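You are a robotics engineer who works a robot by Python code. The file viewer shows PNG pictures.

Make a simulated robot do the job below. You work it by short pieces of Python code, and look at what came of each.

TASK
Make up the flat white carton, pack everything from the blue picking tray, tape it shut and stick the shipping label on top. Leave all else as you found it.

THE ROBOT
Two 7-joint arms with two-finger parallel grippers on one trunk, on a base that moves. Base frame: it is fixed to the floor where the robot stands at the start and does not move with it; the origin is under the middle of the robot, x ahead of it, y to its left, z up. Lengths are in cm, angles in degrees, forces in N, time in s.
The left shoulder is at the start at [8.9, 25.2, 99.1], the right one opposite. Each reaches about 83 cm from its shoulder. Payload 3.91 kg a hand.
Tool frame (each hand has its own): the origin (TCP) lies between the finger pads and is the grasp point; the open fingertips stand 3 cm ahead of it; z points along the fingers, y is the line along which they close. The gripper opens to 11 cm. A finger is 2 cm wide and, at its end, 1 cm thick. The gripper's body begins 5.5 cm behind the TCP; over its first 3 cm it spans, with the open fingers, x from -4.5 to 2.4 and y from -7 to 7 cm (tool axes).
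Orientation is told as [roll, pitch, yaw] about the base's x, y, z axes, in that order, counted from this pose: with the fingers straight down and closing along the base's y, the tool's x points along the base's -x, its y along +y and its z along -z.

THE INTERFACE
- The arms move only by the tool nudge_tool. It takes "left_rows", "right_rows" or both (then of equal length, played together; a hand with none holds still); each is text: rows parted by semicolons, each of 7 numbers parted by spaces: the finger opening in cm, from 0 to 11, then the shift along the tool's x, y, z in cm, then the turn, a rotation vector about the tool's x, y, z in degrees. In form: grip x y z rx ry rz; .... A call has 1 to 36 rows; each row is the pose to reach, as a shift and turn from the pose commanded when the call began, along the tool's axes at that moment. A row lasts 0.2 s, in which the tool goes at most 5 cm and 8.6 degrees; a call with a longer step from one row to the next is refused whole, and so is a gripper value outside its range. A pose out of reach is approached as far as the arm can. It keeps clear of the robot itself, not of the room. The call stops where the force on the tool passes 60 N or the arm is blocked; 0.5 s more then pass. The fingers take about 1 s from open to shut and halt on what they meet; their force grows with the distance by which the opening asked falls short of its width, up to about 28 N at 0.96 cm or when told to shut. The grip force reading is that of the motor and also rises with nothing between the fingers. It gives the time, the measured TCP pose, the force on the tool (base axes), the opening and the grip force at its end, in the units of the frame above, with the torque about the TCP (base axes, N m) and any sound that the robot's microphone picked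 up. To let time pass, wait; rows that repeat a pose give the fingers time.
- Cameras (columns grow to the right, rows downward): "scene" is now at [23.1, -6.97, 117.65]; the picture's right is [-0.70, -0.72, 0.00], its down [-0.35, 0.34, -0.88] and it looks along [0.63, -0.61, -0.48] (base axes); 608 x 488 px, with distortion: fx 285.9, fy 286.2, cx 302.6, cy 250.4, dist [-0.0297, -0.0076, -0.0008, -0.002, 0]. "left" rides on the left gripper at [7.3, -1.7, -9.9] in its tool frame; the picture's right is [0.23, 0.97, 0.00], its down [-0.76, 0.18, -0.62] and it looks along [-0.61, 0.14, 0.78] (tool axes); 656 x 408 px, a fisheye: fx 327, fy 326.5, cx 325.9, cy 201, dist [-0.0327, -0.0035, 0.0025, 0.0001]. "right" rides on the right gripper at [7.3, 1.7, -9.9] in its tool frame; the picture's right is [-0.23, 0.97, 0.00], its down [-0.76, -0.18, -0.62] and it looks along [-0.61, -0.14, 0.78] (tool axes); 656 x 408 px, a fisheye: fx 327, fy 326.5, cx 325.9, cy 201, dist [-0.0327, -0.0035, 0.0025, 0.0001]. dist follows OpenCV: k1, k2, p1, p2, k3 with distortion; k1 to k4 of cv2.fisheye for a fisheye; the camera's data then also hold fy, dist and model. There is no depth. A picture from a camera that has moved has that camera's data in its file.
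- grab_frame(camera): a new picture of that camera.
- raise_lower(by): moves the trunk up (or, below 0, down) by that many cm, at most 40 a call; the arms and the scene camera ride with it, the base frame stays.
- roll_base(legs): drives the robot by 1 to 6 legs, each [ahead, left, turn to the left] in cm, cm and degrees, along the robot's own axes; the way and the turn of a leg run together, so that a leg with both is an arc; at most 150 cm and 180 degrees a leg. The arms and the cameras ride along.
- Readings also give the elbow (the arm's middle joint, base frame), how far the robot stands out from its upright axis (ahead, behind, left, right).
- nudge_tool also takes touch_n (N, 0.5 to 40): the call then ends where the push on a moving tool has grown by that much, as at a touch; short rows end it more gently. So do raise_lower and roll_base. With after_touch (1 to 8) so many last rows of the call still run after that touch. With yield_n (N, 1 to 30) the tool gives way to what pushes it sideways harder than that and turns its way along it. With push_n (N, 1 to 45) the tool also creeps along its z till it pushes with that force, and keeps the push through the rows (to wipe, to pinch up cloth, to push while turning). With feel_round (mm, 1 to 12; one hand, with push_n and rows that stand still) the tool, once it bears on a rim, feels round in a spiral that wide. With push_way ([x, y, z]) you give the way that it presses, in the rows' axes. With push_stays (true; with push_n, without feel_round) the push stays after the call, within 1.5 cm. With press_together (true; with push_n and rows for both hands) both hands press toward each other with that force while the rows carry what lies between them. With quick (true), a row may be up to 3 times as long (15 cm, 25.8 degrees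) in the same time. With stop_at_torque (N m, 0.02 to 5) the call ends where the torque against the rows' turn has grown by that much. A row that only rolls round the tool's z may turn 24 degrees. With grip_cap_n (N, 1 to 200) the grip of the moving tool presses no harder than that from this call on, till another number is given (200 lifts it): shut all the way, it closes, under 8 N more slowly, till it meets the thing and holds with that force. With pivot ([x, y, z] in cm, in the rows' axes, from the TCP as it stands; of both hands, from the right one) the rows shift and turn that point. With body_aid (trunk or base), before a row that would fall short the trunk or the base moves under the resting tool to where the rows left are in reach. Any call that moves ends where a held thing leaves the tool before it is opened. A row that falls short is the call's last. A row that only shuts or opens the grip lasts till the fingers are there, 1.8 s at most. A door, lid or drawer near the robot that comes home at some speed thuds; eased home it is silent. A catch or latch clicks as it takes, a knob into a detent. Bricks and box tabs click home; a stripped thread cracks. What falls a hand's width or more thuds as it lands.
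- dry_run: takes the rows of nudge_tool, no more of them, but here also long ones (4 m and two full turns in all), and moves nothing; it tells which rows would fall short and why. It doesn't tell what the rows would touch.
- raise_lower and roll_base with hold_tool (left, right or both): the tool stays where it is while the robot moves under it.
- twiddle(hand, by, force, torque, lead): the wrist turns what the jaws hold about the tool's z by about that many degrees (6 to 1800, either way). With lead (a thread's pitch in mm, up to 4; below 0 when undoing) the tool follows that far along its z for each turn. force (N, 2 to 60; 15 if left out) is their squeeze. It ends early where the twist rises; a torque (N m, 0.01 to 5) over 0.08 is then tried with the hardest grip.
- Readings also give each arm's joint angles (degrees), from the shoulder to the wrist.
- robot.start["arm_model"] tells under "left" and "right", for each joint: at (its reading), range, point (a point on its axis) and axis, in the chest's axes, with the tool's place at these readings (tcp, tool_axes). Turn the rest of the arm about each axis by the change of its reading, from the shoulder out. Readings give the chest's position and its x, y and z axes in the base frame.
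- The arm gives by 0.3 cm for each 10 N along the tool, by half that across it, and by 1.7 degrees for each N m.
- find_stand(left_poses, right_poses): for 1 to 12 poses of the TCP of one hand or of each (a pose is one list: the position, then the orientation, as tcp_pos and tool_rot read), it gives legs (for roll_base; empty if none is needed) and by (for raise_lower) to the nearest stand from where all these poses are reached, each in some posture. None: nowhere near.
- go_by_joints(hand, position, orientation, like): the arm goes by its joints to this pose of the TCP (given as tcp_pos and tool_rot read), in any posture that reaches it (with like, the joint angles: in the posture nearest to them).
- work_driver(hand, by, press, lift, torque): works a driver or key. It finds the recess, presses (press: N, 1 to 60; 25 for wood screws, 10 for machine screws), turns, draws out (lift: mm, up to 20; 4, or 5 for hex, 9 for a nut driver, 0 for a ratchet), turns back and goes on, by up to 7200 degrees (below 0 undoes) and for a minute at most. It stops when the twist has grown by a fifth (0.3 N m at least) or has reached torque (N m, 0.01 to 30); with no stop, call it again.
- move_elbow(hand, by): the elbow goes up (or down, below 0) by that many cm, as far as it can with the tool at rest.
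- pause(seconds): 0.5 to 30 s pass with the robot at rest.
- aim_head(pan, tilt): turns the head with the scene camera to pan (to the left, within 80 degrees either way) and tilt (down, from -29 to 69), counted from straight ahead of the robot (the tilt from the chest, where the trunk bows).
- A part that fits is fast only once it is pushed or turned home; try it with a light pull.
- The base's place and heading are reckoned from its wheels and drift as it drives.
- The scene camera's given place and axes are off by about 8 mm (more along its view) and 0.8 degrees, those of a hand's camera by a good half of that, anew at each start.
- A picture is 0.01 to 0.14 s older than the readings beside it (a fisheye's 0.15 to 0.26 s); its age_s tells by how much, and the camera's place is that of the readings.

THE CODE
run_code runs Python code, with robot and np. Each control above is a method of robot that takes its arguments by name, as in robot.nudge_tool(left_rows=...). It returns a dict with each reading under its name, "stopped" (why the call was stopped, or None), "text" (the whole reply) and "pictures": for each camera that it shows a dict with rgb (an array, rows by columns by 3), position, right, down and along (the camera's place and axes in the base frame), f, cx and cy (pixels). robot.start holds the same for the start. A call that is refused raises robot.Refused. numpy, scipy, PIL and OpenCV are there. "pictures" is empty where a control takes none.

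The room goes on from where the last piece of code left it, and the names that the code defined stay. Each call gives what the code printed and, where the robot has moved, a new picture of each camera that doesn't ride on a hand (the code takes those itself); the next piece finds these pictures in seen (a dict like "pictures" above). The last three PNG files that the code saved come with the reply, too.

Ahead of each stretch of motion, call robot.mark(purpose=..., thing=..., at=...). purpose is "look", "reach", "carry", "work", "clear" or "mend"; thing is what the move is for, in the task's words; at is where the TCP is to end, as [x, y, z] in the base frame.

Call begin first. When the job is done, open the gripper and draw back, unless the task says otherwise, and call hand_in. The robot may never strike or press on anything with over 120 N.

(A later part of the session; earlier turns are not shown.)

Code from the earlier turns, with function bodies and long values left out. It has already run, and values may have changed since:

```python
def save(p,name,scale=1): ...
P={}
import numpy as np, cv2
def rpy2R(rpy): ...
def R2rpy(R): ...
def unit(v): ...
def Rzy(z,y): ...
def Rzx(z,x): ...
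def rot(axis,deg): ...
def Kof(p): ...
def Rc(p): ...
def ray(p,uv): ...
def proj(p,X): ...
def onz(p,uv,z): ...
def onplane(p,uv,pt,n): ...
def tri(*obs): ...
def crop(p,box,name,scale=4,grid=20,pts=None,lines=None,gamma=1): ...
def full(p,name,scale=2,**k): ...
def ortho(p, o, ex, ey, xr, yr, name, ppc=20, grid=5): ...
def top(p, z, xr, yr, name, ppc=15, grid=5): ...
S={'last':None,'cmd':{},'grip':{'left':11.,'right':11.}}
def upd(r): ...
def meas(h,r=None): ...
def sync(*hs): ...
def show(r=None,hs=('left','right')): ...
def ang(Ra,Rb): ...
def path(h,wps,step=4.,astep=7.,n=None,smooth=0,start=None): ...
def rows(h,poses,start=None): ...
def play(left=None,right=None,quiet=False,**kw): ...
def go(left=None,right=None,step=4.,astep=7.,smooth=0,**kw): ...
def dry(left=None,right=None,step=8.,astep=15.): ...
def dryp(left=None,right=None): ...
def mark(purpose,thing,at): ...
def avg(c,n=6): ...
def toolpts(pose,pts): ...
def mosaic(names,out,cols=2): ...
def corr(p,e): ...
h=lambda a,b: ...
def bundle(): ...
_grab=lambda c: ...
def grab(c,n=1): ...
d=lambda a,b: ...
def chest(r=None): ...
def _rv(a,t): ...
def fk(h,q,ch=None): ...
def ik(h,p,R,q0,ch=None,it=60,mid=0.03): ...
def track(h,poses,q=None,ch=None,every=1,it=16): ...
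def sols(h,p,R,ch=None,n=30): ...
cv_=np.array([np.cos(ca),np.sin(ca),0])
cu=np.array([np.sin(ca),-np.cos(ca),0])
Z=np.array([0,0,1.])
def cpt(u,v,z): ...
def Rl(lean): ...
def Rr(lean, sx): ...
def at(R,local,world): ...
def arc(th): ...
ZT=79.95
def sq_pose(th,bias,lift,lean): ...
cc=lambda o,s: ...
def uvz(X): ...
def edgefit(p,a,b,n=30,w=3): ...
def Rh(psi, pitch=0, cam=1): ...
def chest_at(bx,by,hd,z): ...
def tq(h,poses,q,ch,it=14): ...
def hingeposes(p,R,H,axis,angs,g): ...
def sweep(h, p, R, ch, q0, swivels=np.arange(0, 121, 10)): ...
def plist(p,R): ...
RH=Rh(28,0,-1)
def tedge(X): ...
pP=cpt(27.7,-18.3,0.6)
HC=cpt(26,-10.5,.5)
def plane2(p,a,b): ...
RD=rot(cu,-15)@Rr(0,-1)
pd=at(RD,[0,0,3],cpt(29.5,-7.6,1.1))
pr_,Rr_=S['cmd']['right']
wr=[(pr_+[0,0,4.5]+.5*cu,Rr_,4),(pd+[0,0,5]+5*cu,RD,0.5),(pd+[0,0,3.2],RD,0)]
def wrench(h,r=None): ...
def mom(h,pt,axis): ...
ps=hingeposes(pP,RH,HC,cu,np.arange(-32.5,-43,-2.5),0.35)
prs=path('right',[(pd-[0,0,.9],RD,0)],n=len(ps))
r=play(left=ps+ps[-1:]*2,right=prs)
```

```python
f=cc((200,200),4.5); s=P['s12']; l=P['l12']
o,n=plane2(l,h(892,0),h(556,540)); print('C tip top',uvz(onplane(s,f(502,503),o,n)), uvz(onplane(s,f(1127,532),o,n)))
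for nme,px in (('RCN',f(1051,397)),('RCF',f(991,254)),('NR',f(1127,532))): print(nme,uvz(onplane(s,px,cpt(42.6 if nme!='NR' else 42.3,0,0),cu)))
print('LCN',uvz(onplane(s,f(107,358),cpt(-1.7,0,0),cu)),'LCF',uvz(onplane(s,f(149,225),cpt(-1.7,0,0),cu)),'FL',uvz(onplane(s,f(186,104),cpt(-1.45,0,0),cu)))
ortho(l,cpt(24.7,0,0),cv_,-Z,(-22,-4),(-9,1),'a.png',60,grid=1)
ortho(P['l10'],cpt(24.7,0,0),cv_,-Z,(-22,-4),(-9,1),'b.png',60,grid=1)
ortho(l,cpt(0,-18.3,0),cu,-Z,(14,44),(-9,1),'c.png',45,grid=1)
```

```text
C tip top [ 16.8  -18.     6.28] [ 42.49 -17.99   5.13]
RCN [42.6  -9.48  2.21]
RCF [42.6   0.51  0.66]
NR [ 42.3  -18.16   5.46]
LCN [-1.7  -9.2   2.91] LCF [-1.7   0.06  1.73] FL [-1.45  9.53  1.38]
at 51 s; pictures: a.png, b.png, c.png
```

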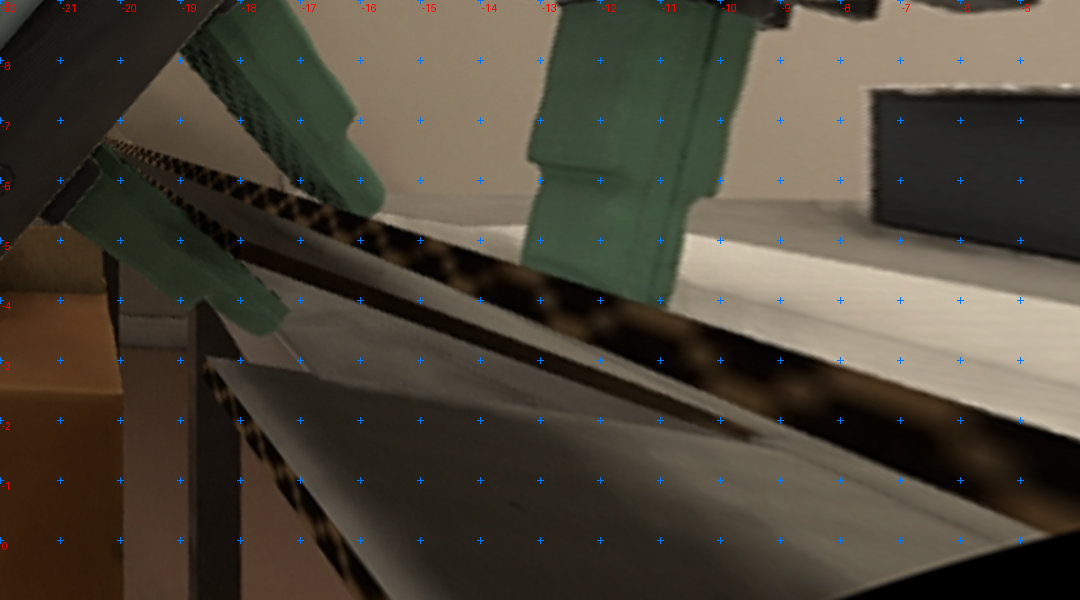

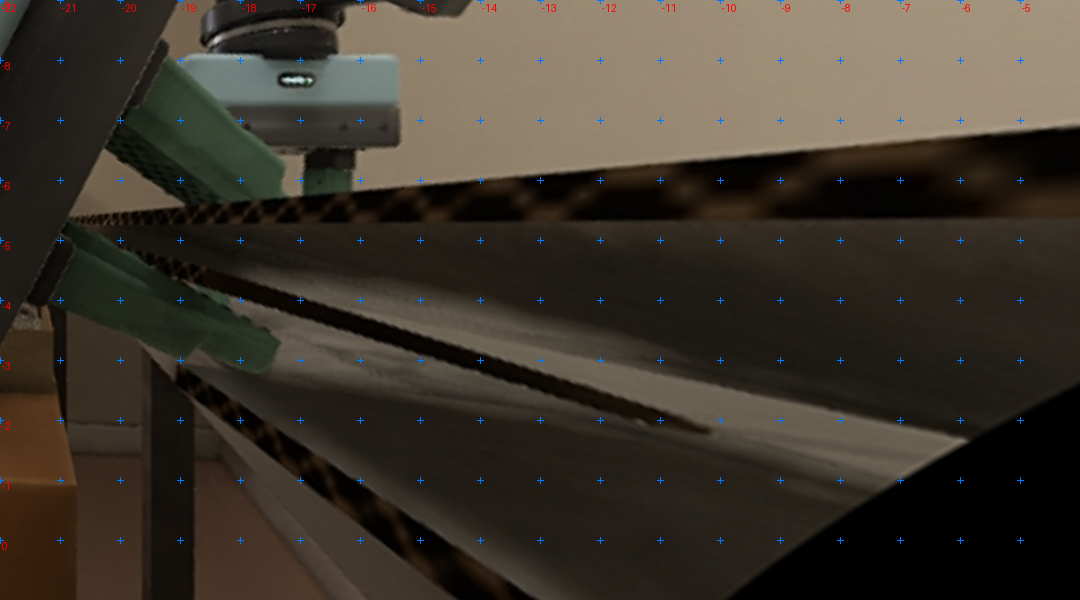

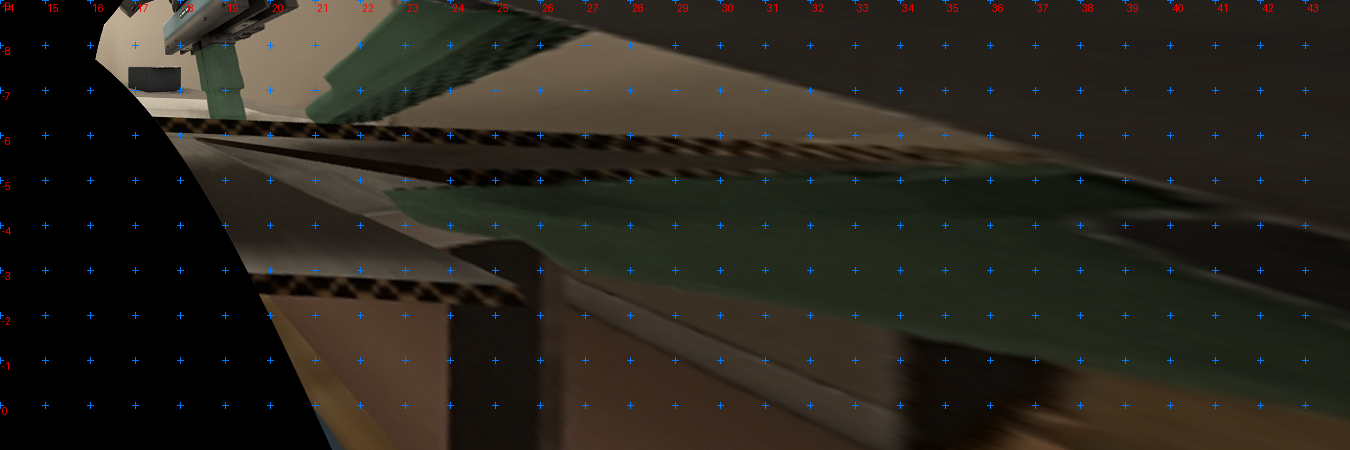

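```python
angs=[-38,-33,-28,-23,-18,-13,-8,-4,0]
ps=hingeposes(pP,RH,HC,cu,angs,0.35)
ps=[(p,R,g) for (p,R,_),g in zip(ps,[.35,.6,.9,1.4,2,2.6,3.2,3.6,4])]
pw=pP-5.6*RH[:,2]-1.0*cu
ps+=path('left',[(pw,RH,4)],start=ps[-1][:2],step=2.5); ps=[(p,R,g if i<9 else 4) for i,(p,R,g) in enumerate(ps)]
prs=path('right',[(pd+[0,0,.1],RD,0)],n=5)
mark('clear','flat white carton',pw)
r=play(left=ps,right=prs)
print(uvz(toolpts(meas('right'),[[0,0,3]])[0]))
P['l13']=grab('left',3); P['s13']=grab('scene',3); full(P['l13'],'a.png',2,gamma=.7); crop(P['s13'],(200,200,470,400),'c.png',4.5)
ortho(P['l13'],cpt(0,-19.4,0),cu,-Z,(16,44),(-3,3),'b.png',50,grid=1)
```

```text
t 54.2 stopped: None
  left [33.3, -19.42, 80.51] [90.1, -0.1, -136.4] F [-0.1, -0.5, 0.6] T [0.03, 0.01, -0.02] w 4.01 g 0.2 
     q [75.2, 3.5, -124.3, 95.8, -49.4, -83.4, 24.4] elb [35.99, 16.44, 95.26]
  right [47.47, -30.24, 84.22] [-14.7, 0.1, -108.8] F [1.2, -0.6, 3.7] T [0.03, -0.03, 0.03] w 0.0 g 19.2 
     q [101.8, 27.2, -96.4, 72.7, -85.0, 85.2, -40.3] elb [25.52, -45.32, 110.73]
  > left joints allow a turn about the tool's z of: [210.0, -160.0]
  > right joints allow a turn about the tool's z of: [210.0, -130.0]
[29.64 -7.31  1.37]
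at 54 s; pictures: scene, a.png, c.png, b.png
```

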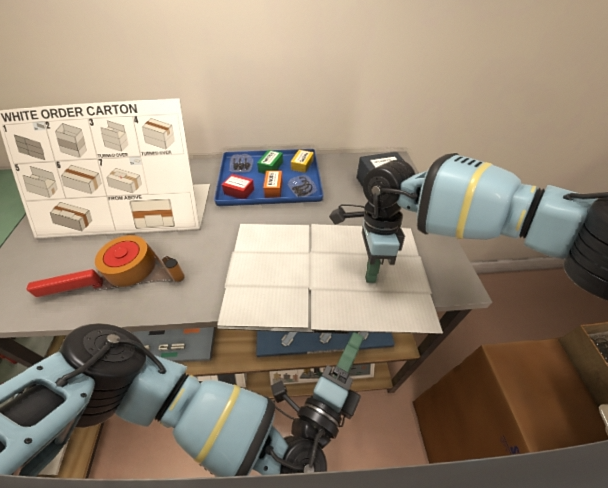

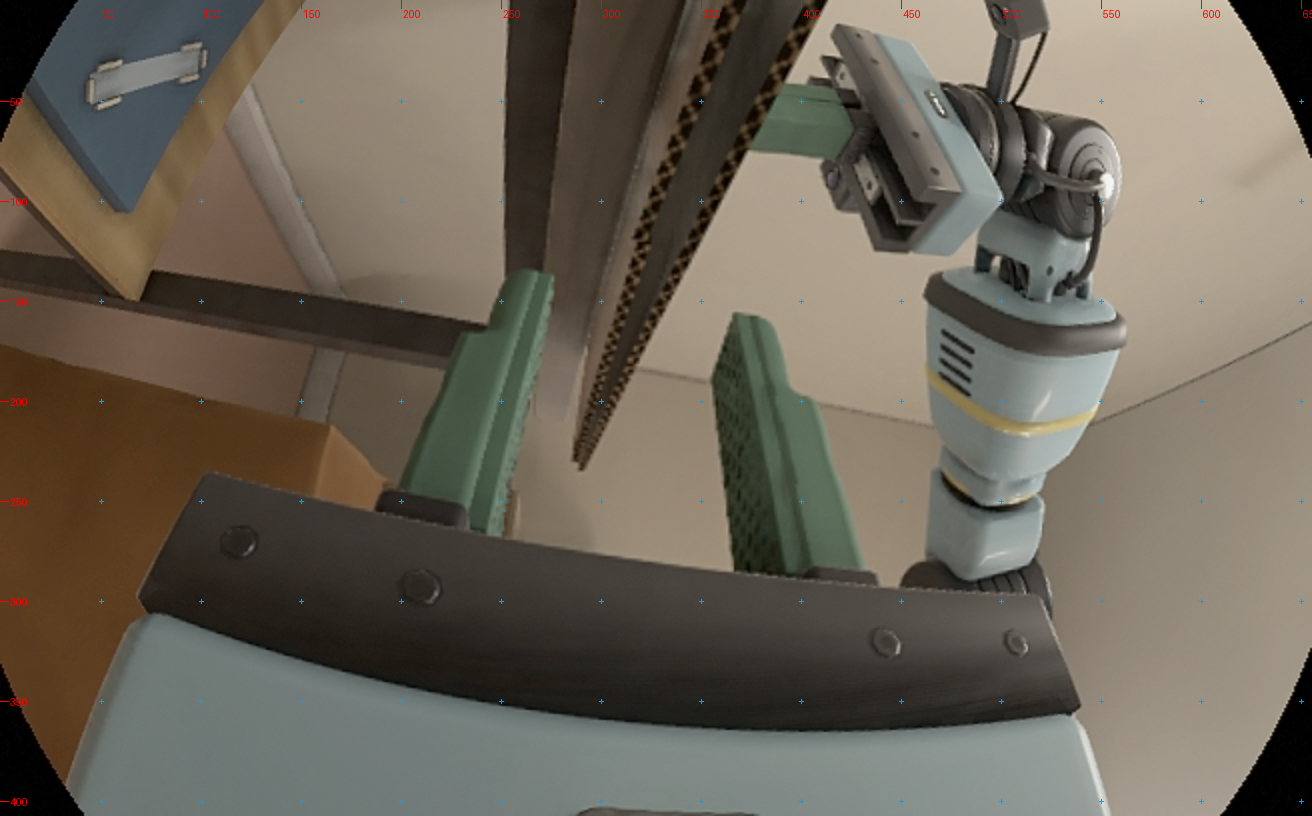

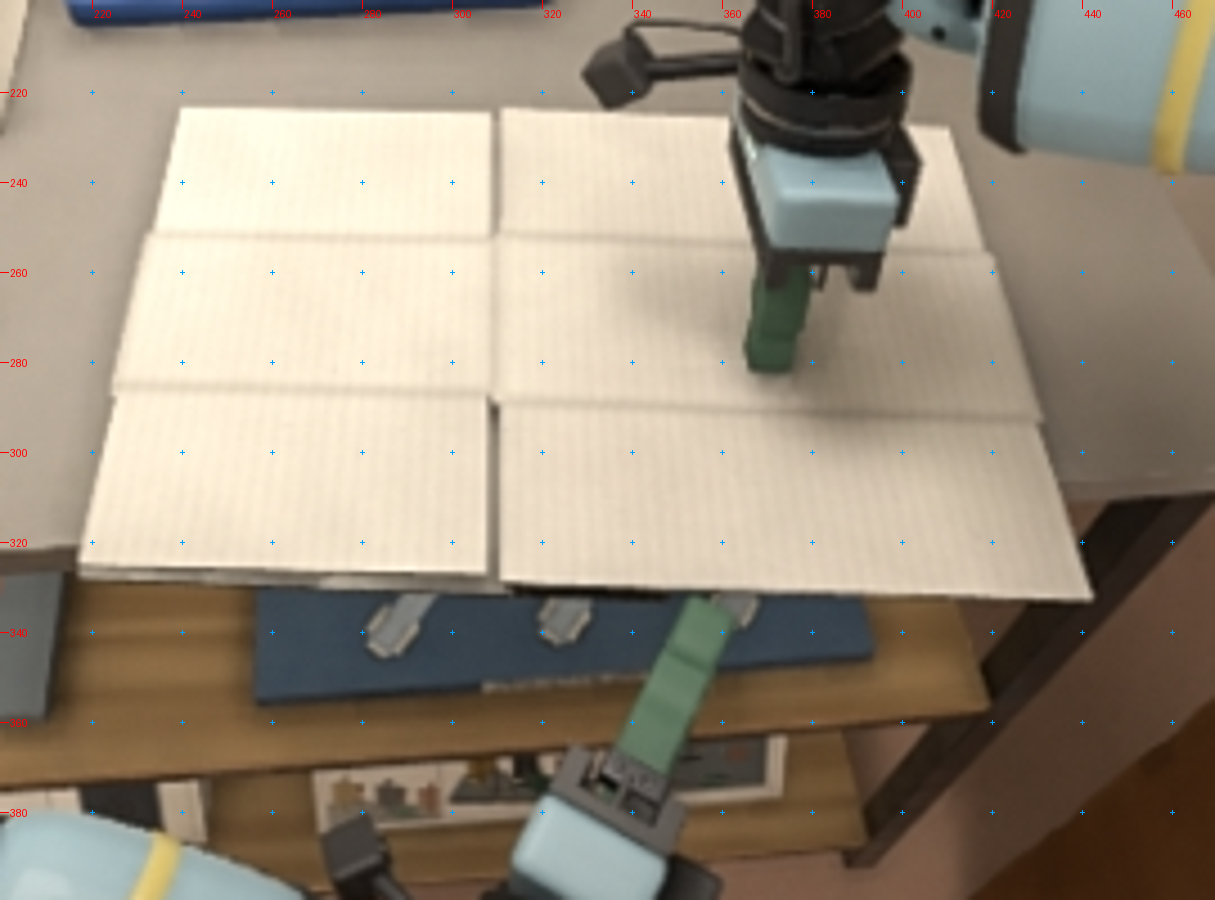

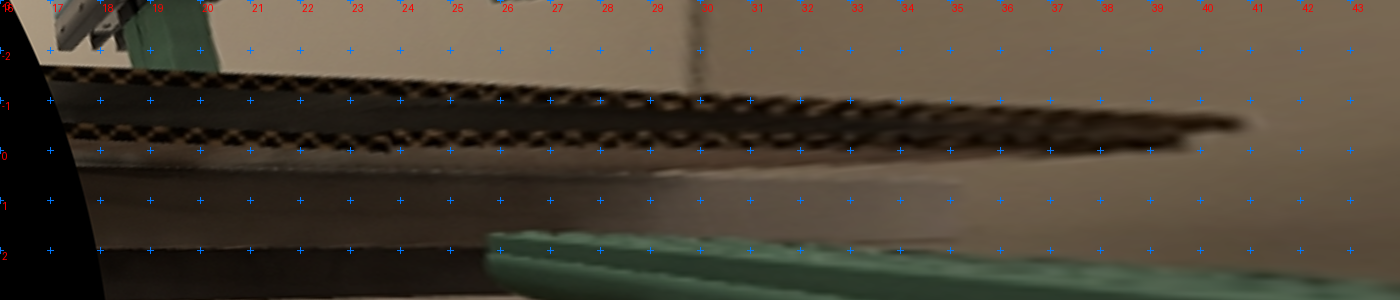

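```python
RC=Rh(24,22,-1); g=4.5
pc=at(RC,[1,g/2+1,3],cpt(21.0,-19.7,0.95))
pd2=at(RD,[0,0,3],cpt(22.8,-7.3,1.0))
mark('reach','flat white carton',pc)
pl_=S['cmd']['left'][0]
r=go(left=[(pl_-1*cv_-2*cu,Rh(27,7,-1),g),(pc,RC,g)],right=[(pd+[0,0,1.3],RD,0),(pd2+[0,0,1.4],RD,0),(pd2,RD,0)],step=2,astep=4)
P['l14']=grab('left',3); P['s14']=grab('scene',3); P['r14']=grab('right',2); full(P['l14'],'a.png',2,gamma=.7); crop(P['s14'],(200,200,470,400),'c.png',4.5); full(P['r14'],'b.png',2)
```

```text
!! off right [ 0.28 -0.09  0.62] 0.436069751672001
t 55.9 stopped: None
  left [33.83, -16.25, 79.01] [70.0, -8.9, -130.9] F [-0.7, 0.1, -0.9] T [-0.02, 0.01, -0.02] w 4.53 g 0.3 
     q [76.9, 10.3, -118.8, 107.7, -29.3, -79.1, 22.9] elb [37.39, 20.26, 96.27]
  right [49.96, -23.85, 84.47] [-14.7, 0.1, -108.9] F [-2.3, -0.2, 9.8] T [0.01, 0.02, -0.04] w 0.0 g 19.1 
     q [101.3, 17.0, -95.5, 64.8, -84.6, 85.9, -38.0] elb [28.38, -40.33, 110.0]
  > left joints allow a turn about the tool's z of: [230.0, -220.0]
  > right joints allow a turn about the tool's z of: [210.0, -130.0]
at 56 s; pictures: scene, a.png, c.png, b.png
```

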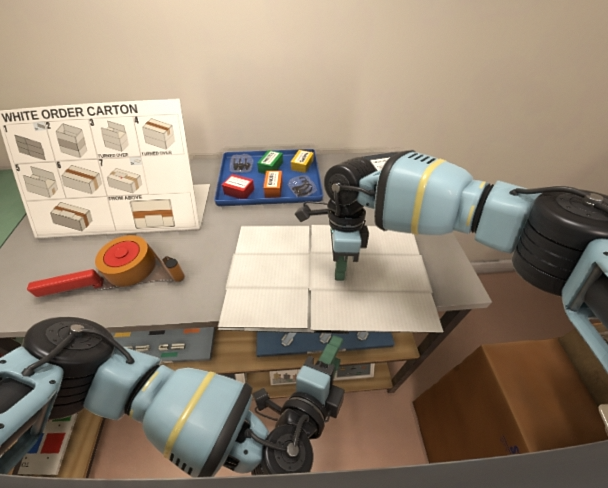

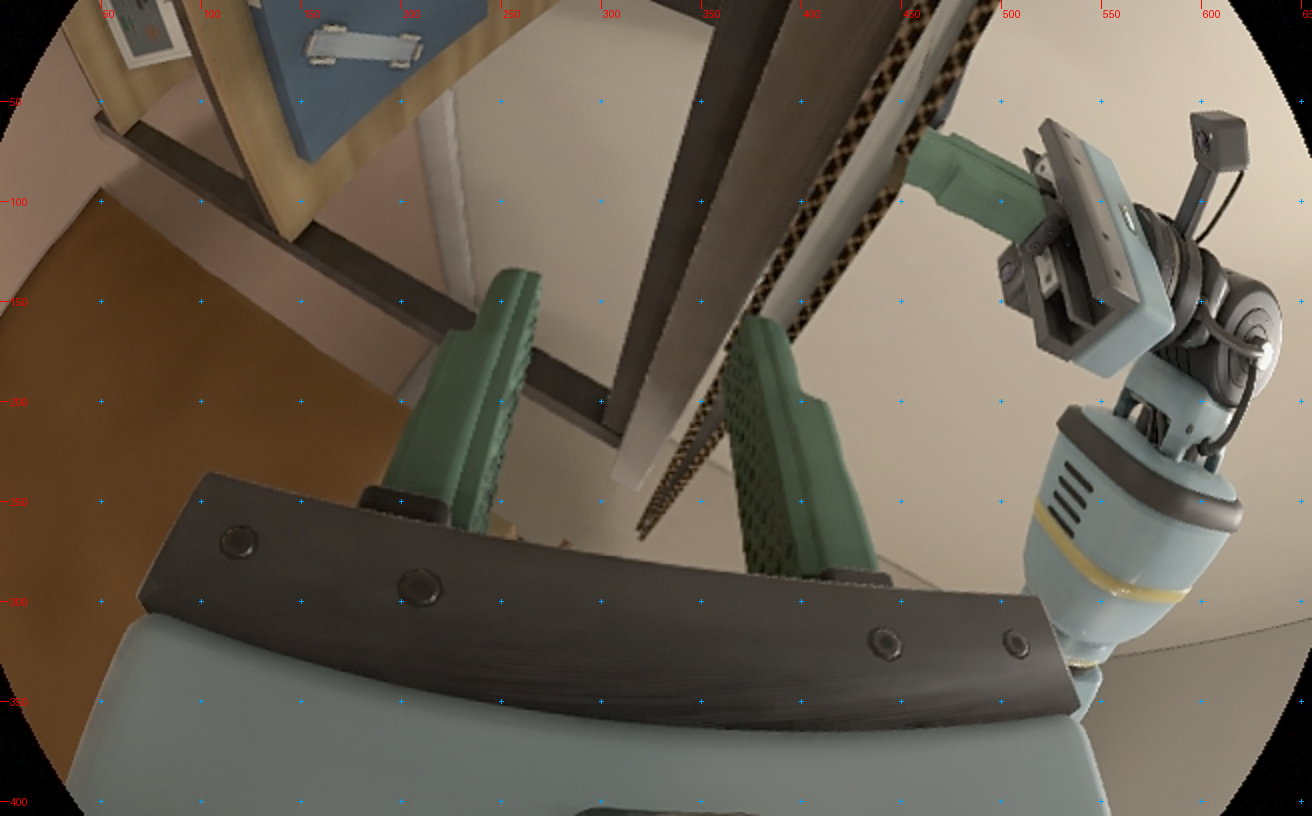

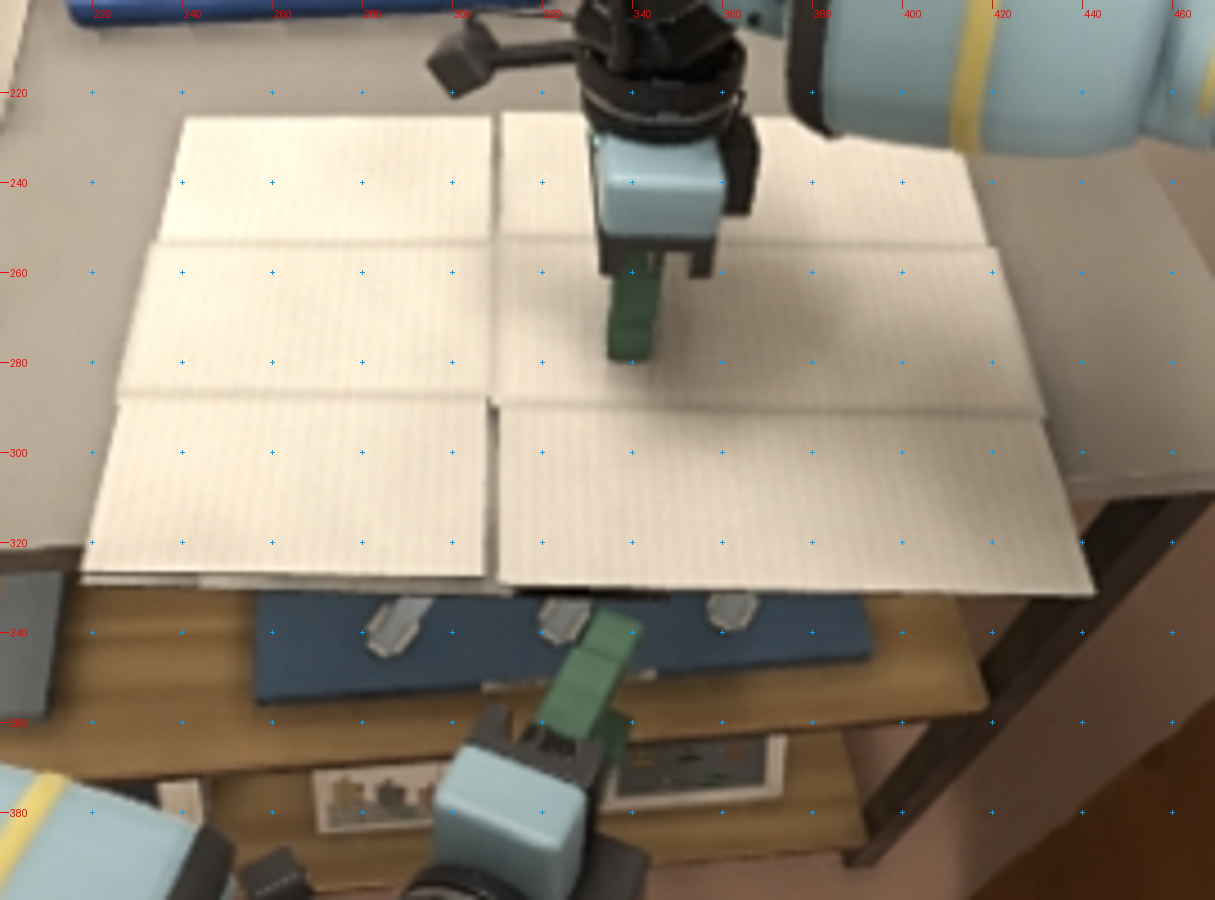

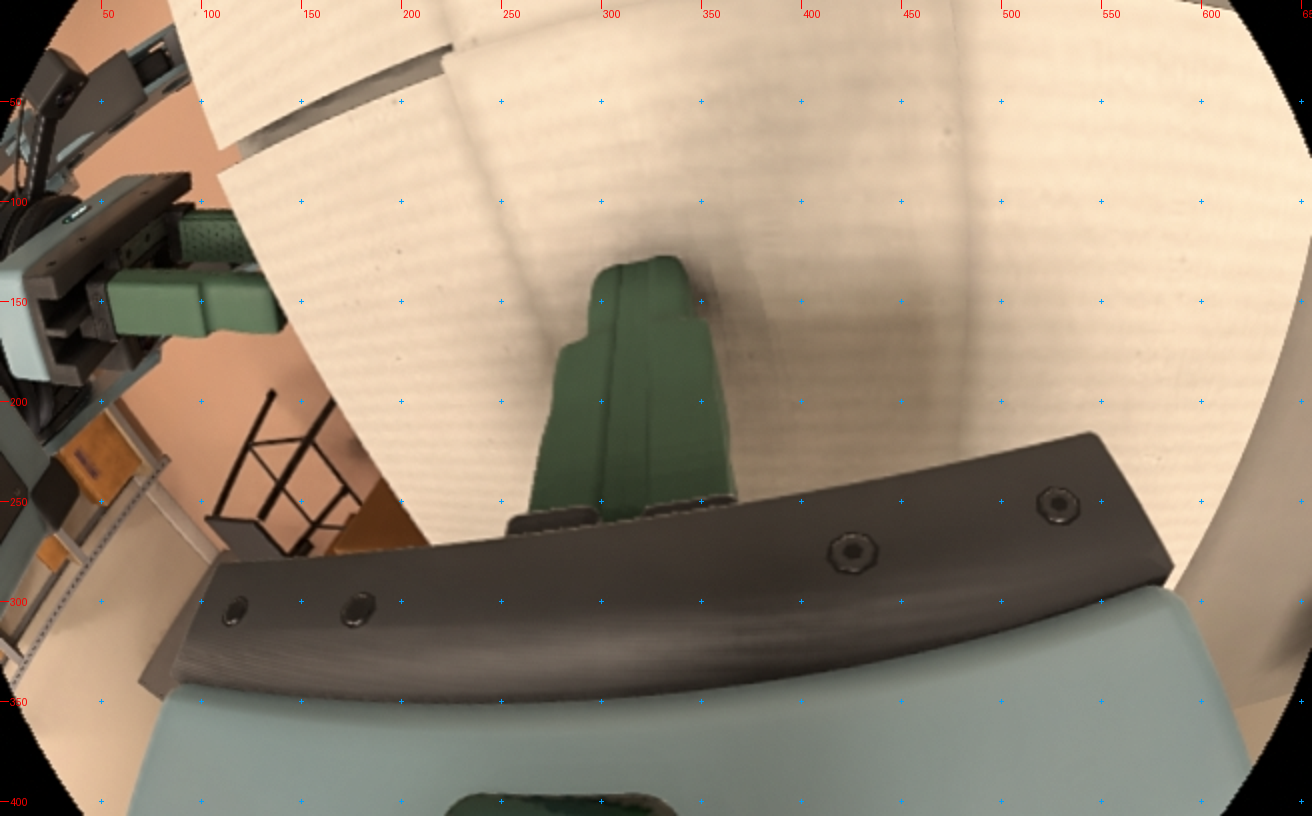

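```python
f=cc((200,200),4.5); s=P['s14']; l=P['l14']; rr=P['r14']
Lp=meas('left'); fc=toolpts(Lp,[[1,g/2+1,3],[1,g/2,3],[-1,g/2,3],[1,-g/2,3]]); print([uvz(x) for x in fc])
print('C corner',[uvz(x) for x in (tri((s,f(501,581)),(rr,h(218,175)))[0],onz(s,f(501,581),ZT+1.45),onz(rr,h(218,175),ZT+1.45))])
crop(l,(340,80,460,220),'a.png',8,grid=10,pts=fc,gamma=.7)
ortho(l,cpt(0,-18.9,0),cu,-Z,(16,30),(-3,2),'b.png',90,grid=.5)
```

```text
[array([ 21.03, -19.81,   0.91]), array([ 21.03, -20.18,  -0.02]), array([ 22.86, -20.93,   0.29]), array([ 21.05, -21.85,  -4.2 ])]
C corner [array([ 16.9 , -18.92,   1.39]), array([ 16.93, -18.95,   1.45]), array([ 16.86, -18.84,   1.45])]
at 56 s; pictures: a.png, b.png
```

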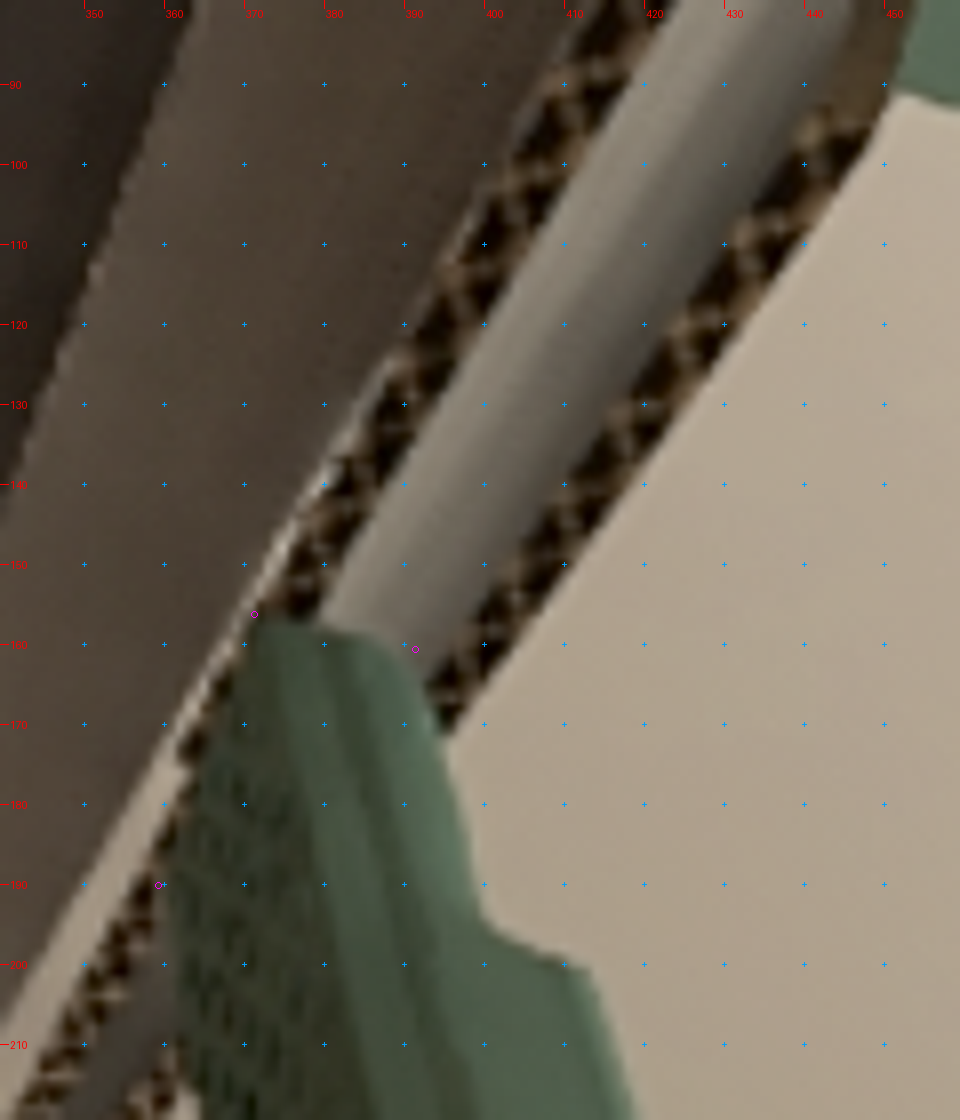

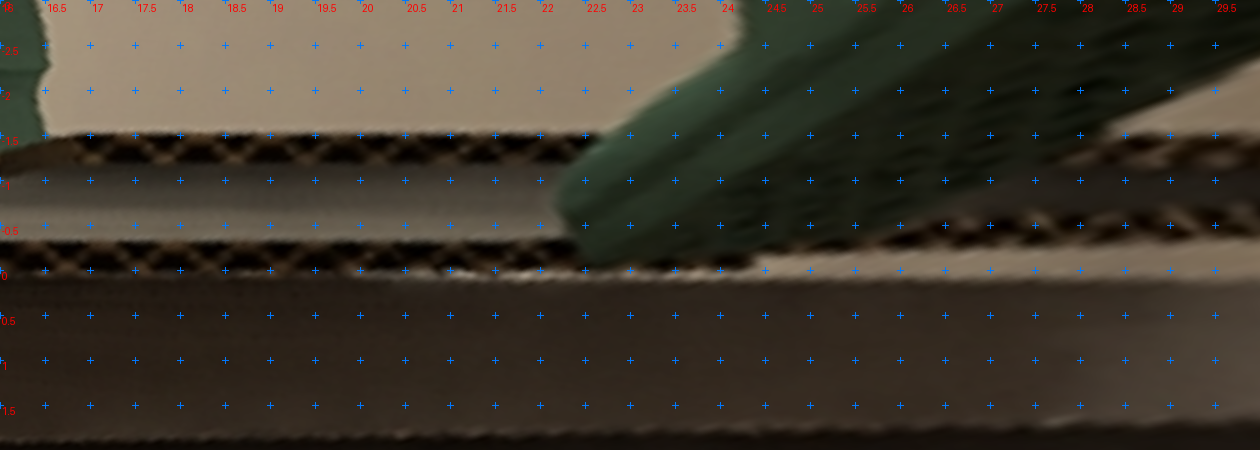

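```python
cp_=lambda v,z,R=RC,u=21.0:(at(R,[1,g/2+1,3],cpt(u,v,z)),R,g)
ps=[cp_(-19.2,1.03),cp_(-18.8,1.03),cp_(-18.5,1.03),cp_(-18.45,1.3),cp_(-18.42,1.6),cp_(-18.15,1.7),cp_(-17.8,1.7)]
mark('reach','flat white carton',ps[-1][0])
r=play(left=ps,right=path('right',[(pd2-[0,0,.35],RD,0)],n=2))
Lp=meas('left'); fc=toolpts(Lp,[[1,g/2+1,3],[1,g/2,3]]); print([uvz(x) for x in fc])
P['l15']=grab('left',2); P['r15']=grab('right',2); l=P['l15']
crop(l,(320,40,500,240),'a.png',5,grid=10,pts=fc,gamma=.7); crop(P['r15'],(0,0,300,250),'b.png',3.5)
```

```text
!! off right [ 0.4  -0.02  0.87] 0.36055500081779307
t 57.7 stopped: None
  left [35.41, -16.82, 79.61] [69.8, -8.8, -130.9] F [-2.6, 2.0, -2.8] T [-0.03, -0.01, 0.02] w 4.5 g 0.1 
     q [78.3, 10.8, -117.1, 107.1, -27.6, -76.9, 22.3] elb [37.98, 20.19, 96.94]
  right [50.08, -23.78, 84.37] [-14.7, 0.0, -108.8] F [-2.5, -2.5, 16.5] T [-0.07, 0.05, -0.01] w 0.0 g 19.3 
     q [101.3, 16.7, -95.6, 64.4, -84.8, 85.9, -38.1] elb [28.79, -40.0, 109.89]
  > left joints allow a turn about the tool's z of: [230.0, -220.0]
  > right joints allow a turn about the tool's z of: [210.0, -130.0]
[array([ 21.07, -18.12,   1.5 ]), array([ 21.07, -18.5 ,   0.57])]
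at 58 s; pictures: scene, a.png, b.png
```

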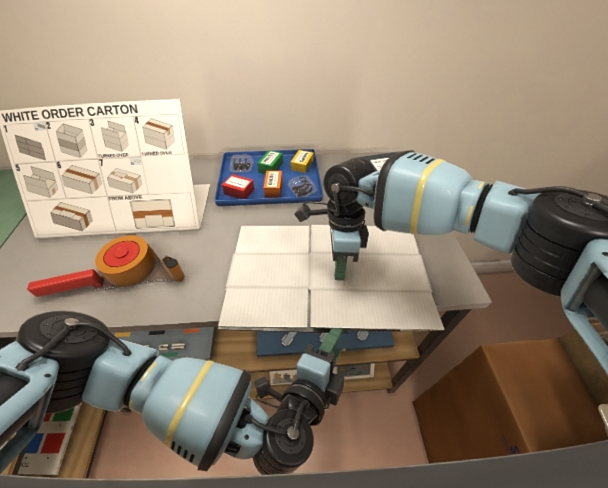

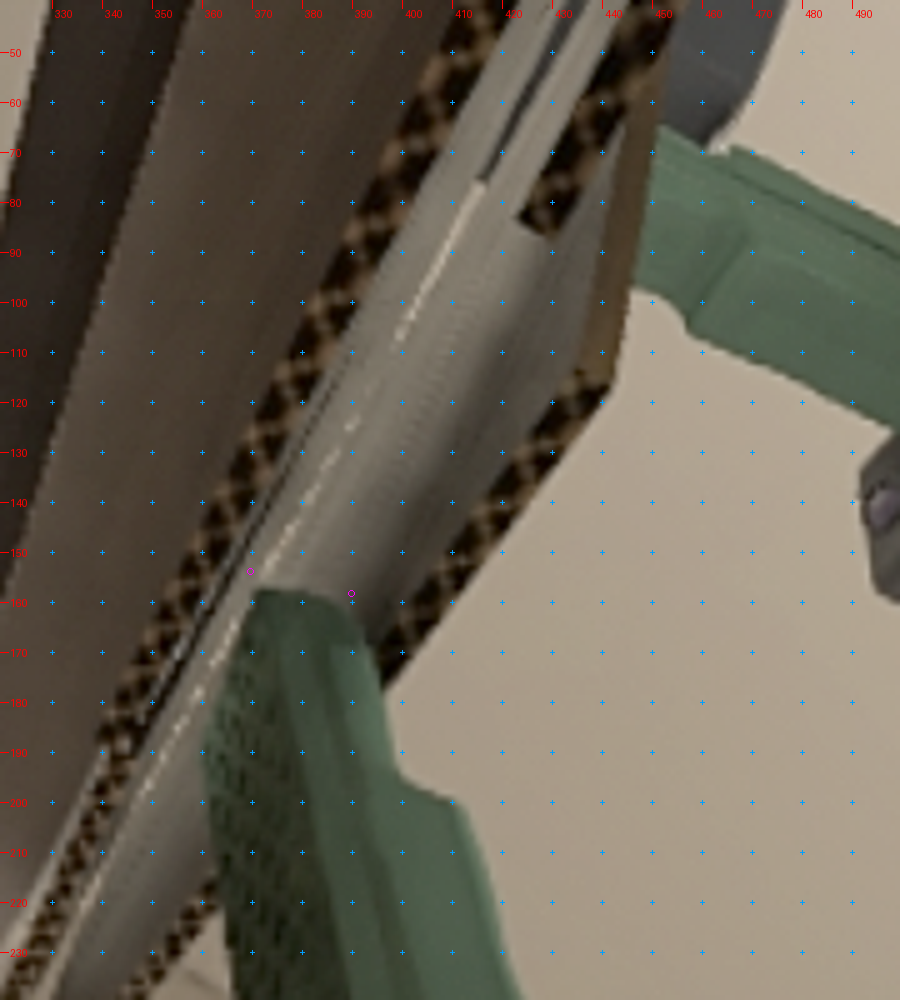

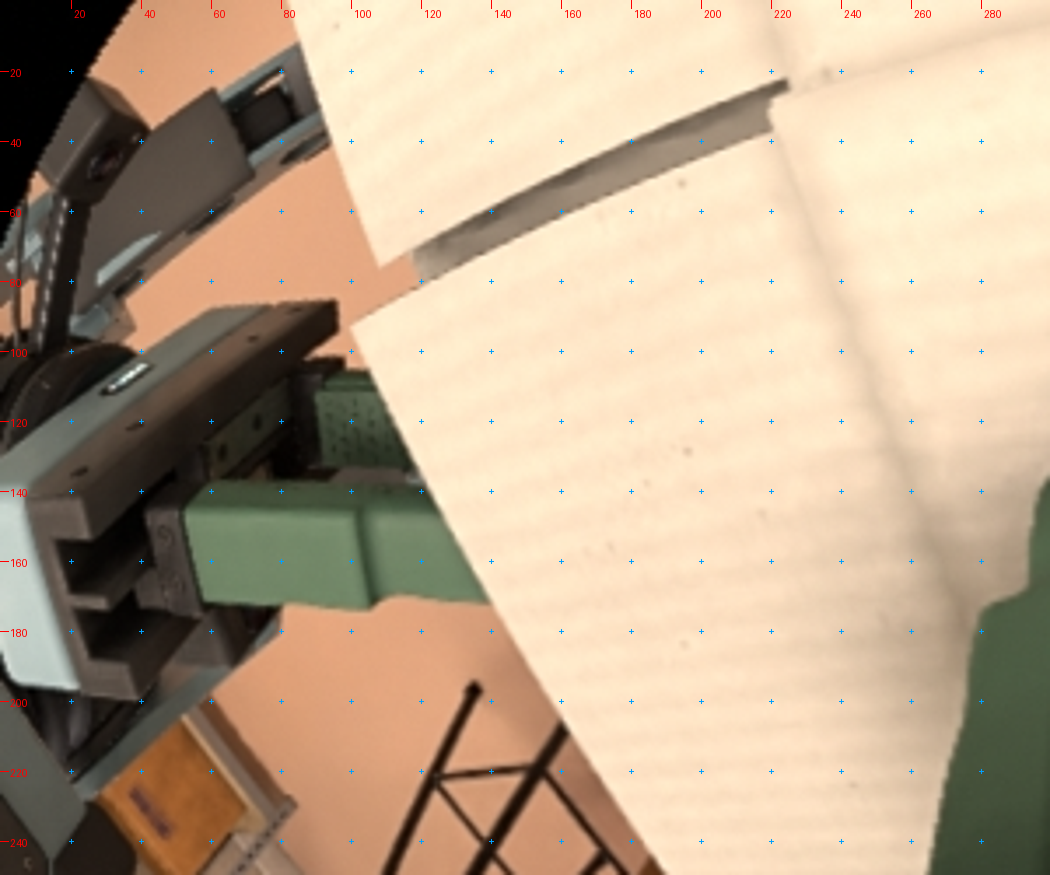

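```python
def cp2(v,z,pitch,gg,u=21.0):
    R=Rh(24,pitch,-1); return (at(R,[1,gg/2+1,3],cpt(u,v,z)),R,gg)
print('table edge v at u=21:',[uvz(onz(P['s14'],px,ZT)).round(1) for px in (f(60,547),f(1100,503))])
ps=[cp2(-17.6,1.8,16,4.2),cp2(-17.35,1.85,10,3.8),cp2(-17.1,1.9,4,3.4),cp2(-16.8,1.95,-2,3),cp2(-16.5,2.0,-6,2.6),cp2(-16.0,2.0,-6,2.3),cp2(-15.4,2.0,-6,2.2),cp2(-15.2,2.0,-6,2.2)]
mark('reach','flat white carton',ps[-1][0])
r=play(left=ps,touch_n=14); show(r,('right',))
Lp=meas('left'); fc=toolpts(Lp,[[1,2.1,3],[1,1.1,3],[1,-1.1,3]]); print([uvz(x) for x in fc])
P['l16']=grab('left',2); P['r16']=grab('right',2); l=P['l16']
full(l,'a.png',2,gamma=.7); crop(P['r16'],(0,0,300,250),'b.png',3.5)
```

```text
table edge v at u=21: [array([ -2.6, -17.3,   0. ]), array([ 44.5, -13.7,   0. ])]
t 59.7 stopped: None
  left [39.09, -18.08, 79.4] [95.4, 2.5, -132.6] F [-4.8, 1.1, -3.2] T [0.0, -0.01, -0.02] w 2.16 g 0.0 
     q [75.8, 5.5, -124.1, 87.7, -54.1, -82.7, 29.9] elb [36.64, 17.39, 95.4]
  > left joints allow a turn about the tool's z of: [210.0, -150.0]
t 59.7 stopped: None
  right [50.16, -23.9, 84.31] [-14.5, 0.1, -109.0] F [-0.1, -0.7, 14.7] T [-0.06, -0.03, -0.01] w 0.0 g 19.0 
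     q [101.4, 16.9, -95.5, 64.6, -84.8, 85.7, -37.9] elb [28.38, -40.34, 109.84]
  > left joints allow a turn about the tool's z of: [210.0, -150.0]
[array([ 21.11, -15.46,   1.86]), array([ 21.11, -15.35,   0.87]), array([ 21.11, -15.13,  -1.32])]
at 60 s; pictures: scene, a.png, b.png
```

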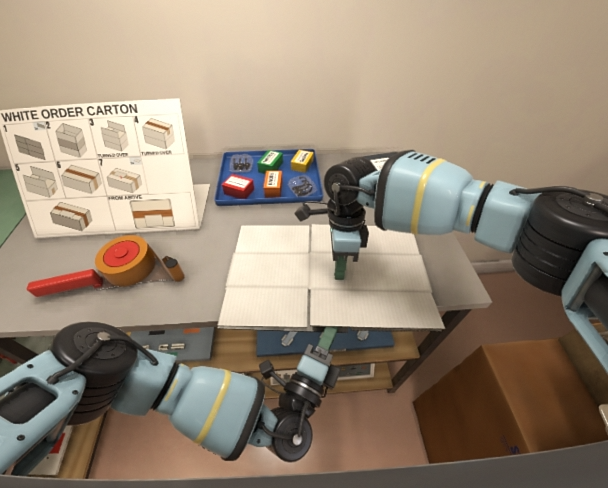

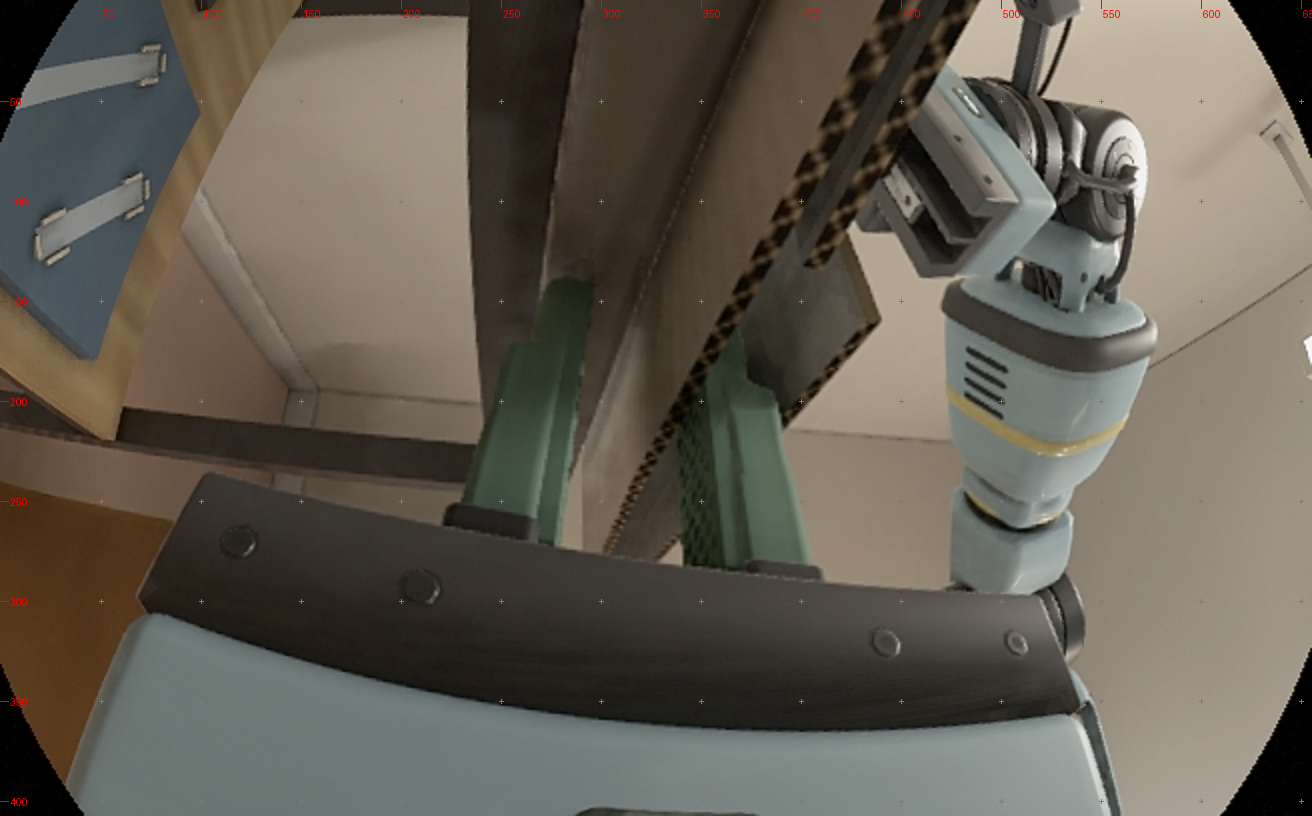

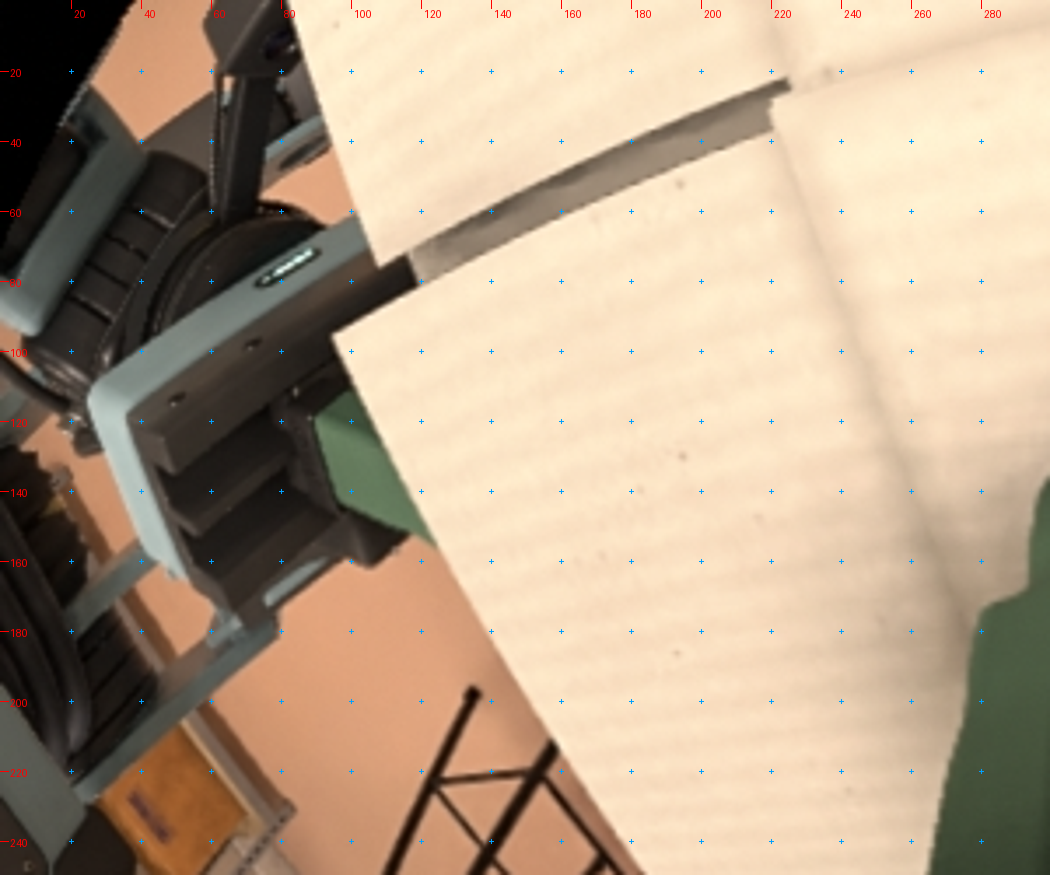

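```python
RA=Rh(24,0,-1); pA=at(RA,[1,0,3],cpt(21.05,-15.55,0.2))
mark('reach','flat white carton',pA)
pl_,Rl_=S['cmd']['left']
ps=path('left',[(pA,RA,1.2)],n=2)+[(pA,RA,0)]*3
r=play(left=ps)
P['l17']=grab('left',2); full(P['l17'],'a.png',2,gamma=.7)
```

```text
t 61.4 stopped: None
  left [38.58, -17.96, 80.25] [90.2, -0.2, -132.6] F [0.9, 1.2, 2.7] T [0.06, 0.02, 0.01] w 0.29 g 28.4 
     q [77.0, 7.3, -122.0, 93.4, -48.8, -80.6, 27.5] elb [36.91, 18.59, 95.76]
  > left_mean force: [1.02, 1.33, 1.51]
  > right_mean force: [-0.23, -1.12, 16.37]
  > left joints allow a turn about the tool's z of: [220.0, -160.0]
at 61 s; pictures: scene, a.png
```

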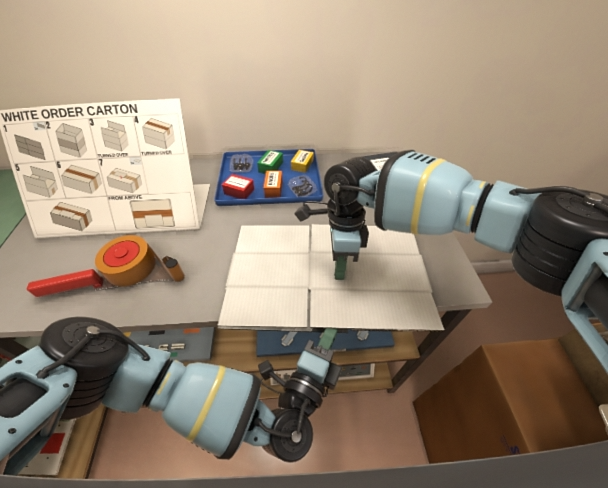

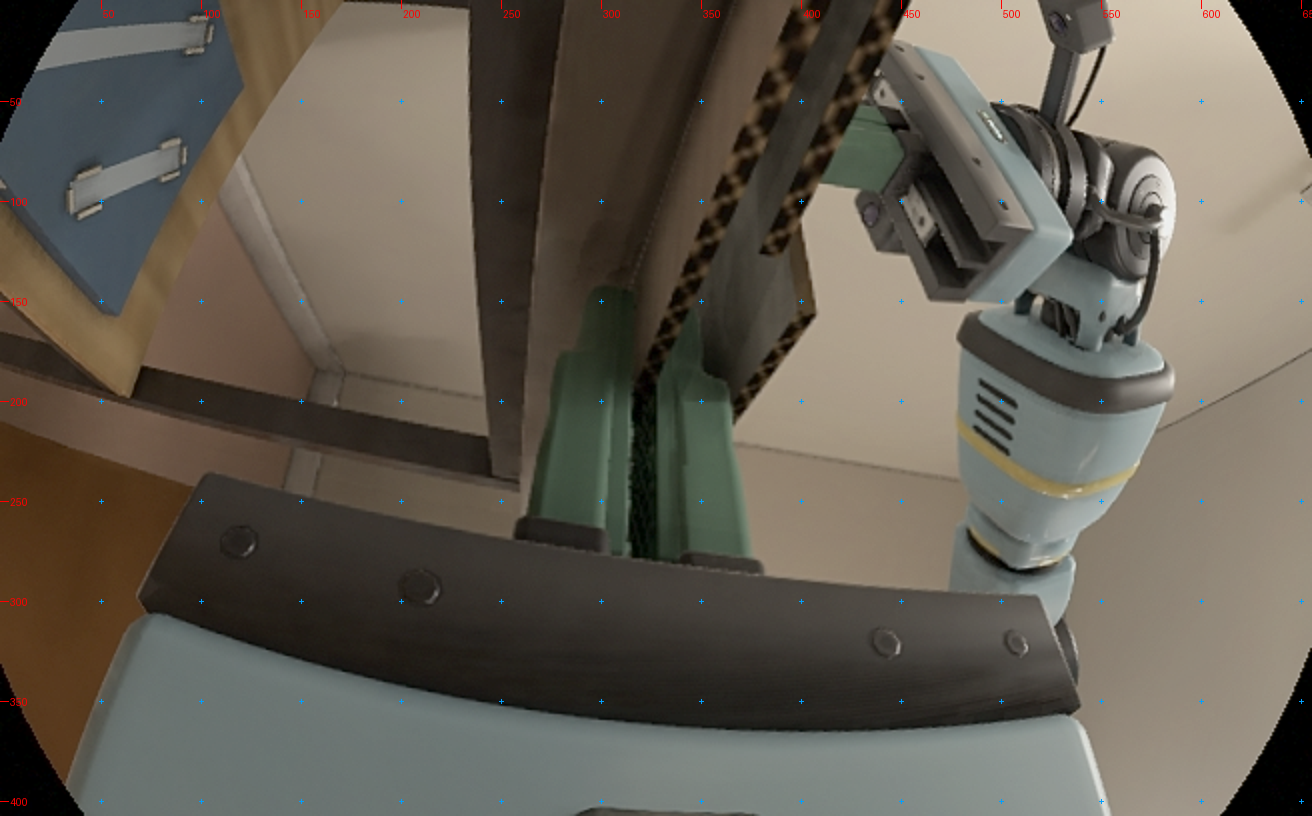

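```python
RS=Rr(-45,-1); vS=-7.2; gS=2.0
print(RS[:,0]@cu,RS[:,0][2])
pre=at(RS,[1,0,3],cpt(44.0,vS,1.75)); pin=at(RS,[1,0,3],cpt(41.5,vS,1.75))
LE=cpt(-1.7,0,0)
Lup=hingeposes(pA,RA,LE,cv_,[-2.7],0)[0]; print(Lup[0]-pA)
wr=[(pd2+[0,0,3.5],RD,0),(pre+[0,0,4.5]-3*cu,Rr(-35,-1),gS),(pre+[0,0,2]+.5*cu,RS,gS),(pre,RS,gS)]
def open_pose(th,dz=0):
    t=np.radians(th); cr=np.array([24.7,.34]); e=np.array([np.cos(t),np.sin(t)]); n=np.array([np.sin(t),-np.cos(t)])
    if th<45: q=cr+18*e+.34*n; loc=[1,0,1.3]
    else: q=cr+16.3*e+.34*n; loc=[1,0,3]
    return (at(RS,loc,cpt(q[0],vS,q[1]+dz)),RS,gS)
print(uvz(pin),uvz(open_pose(9)[0]))
dry(right=wr+[(pin,RS,gS)]+[open_pose(t) for t in range(15,131,15)])
```

```text
-0.7071067811865477 0.7071067811865475
[0.01 0.03 1.06]
[44.33 -7.2   3.16] [44.16 -7.2   3.03]
15 rows: every row is in reach
at 61 s; pictures: scene
```

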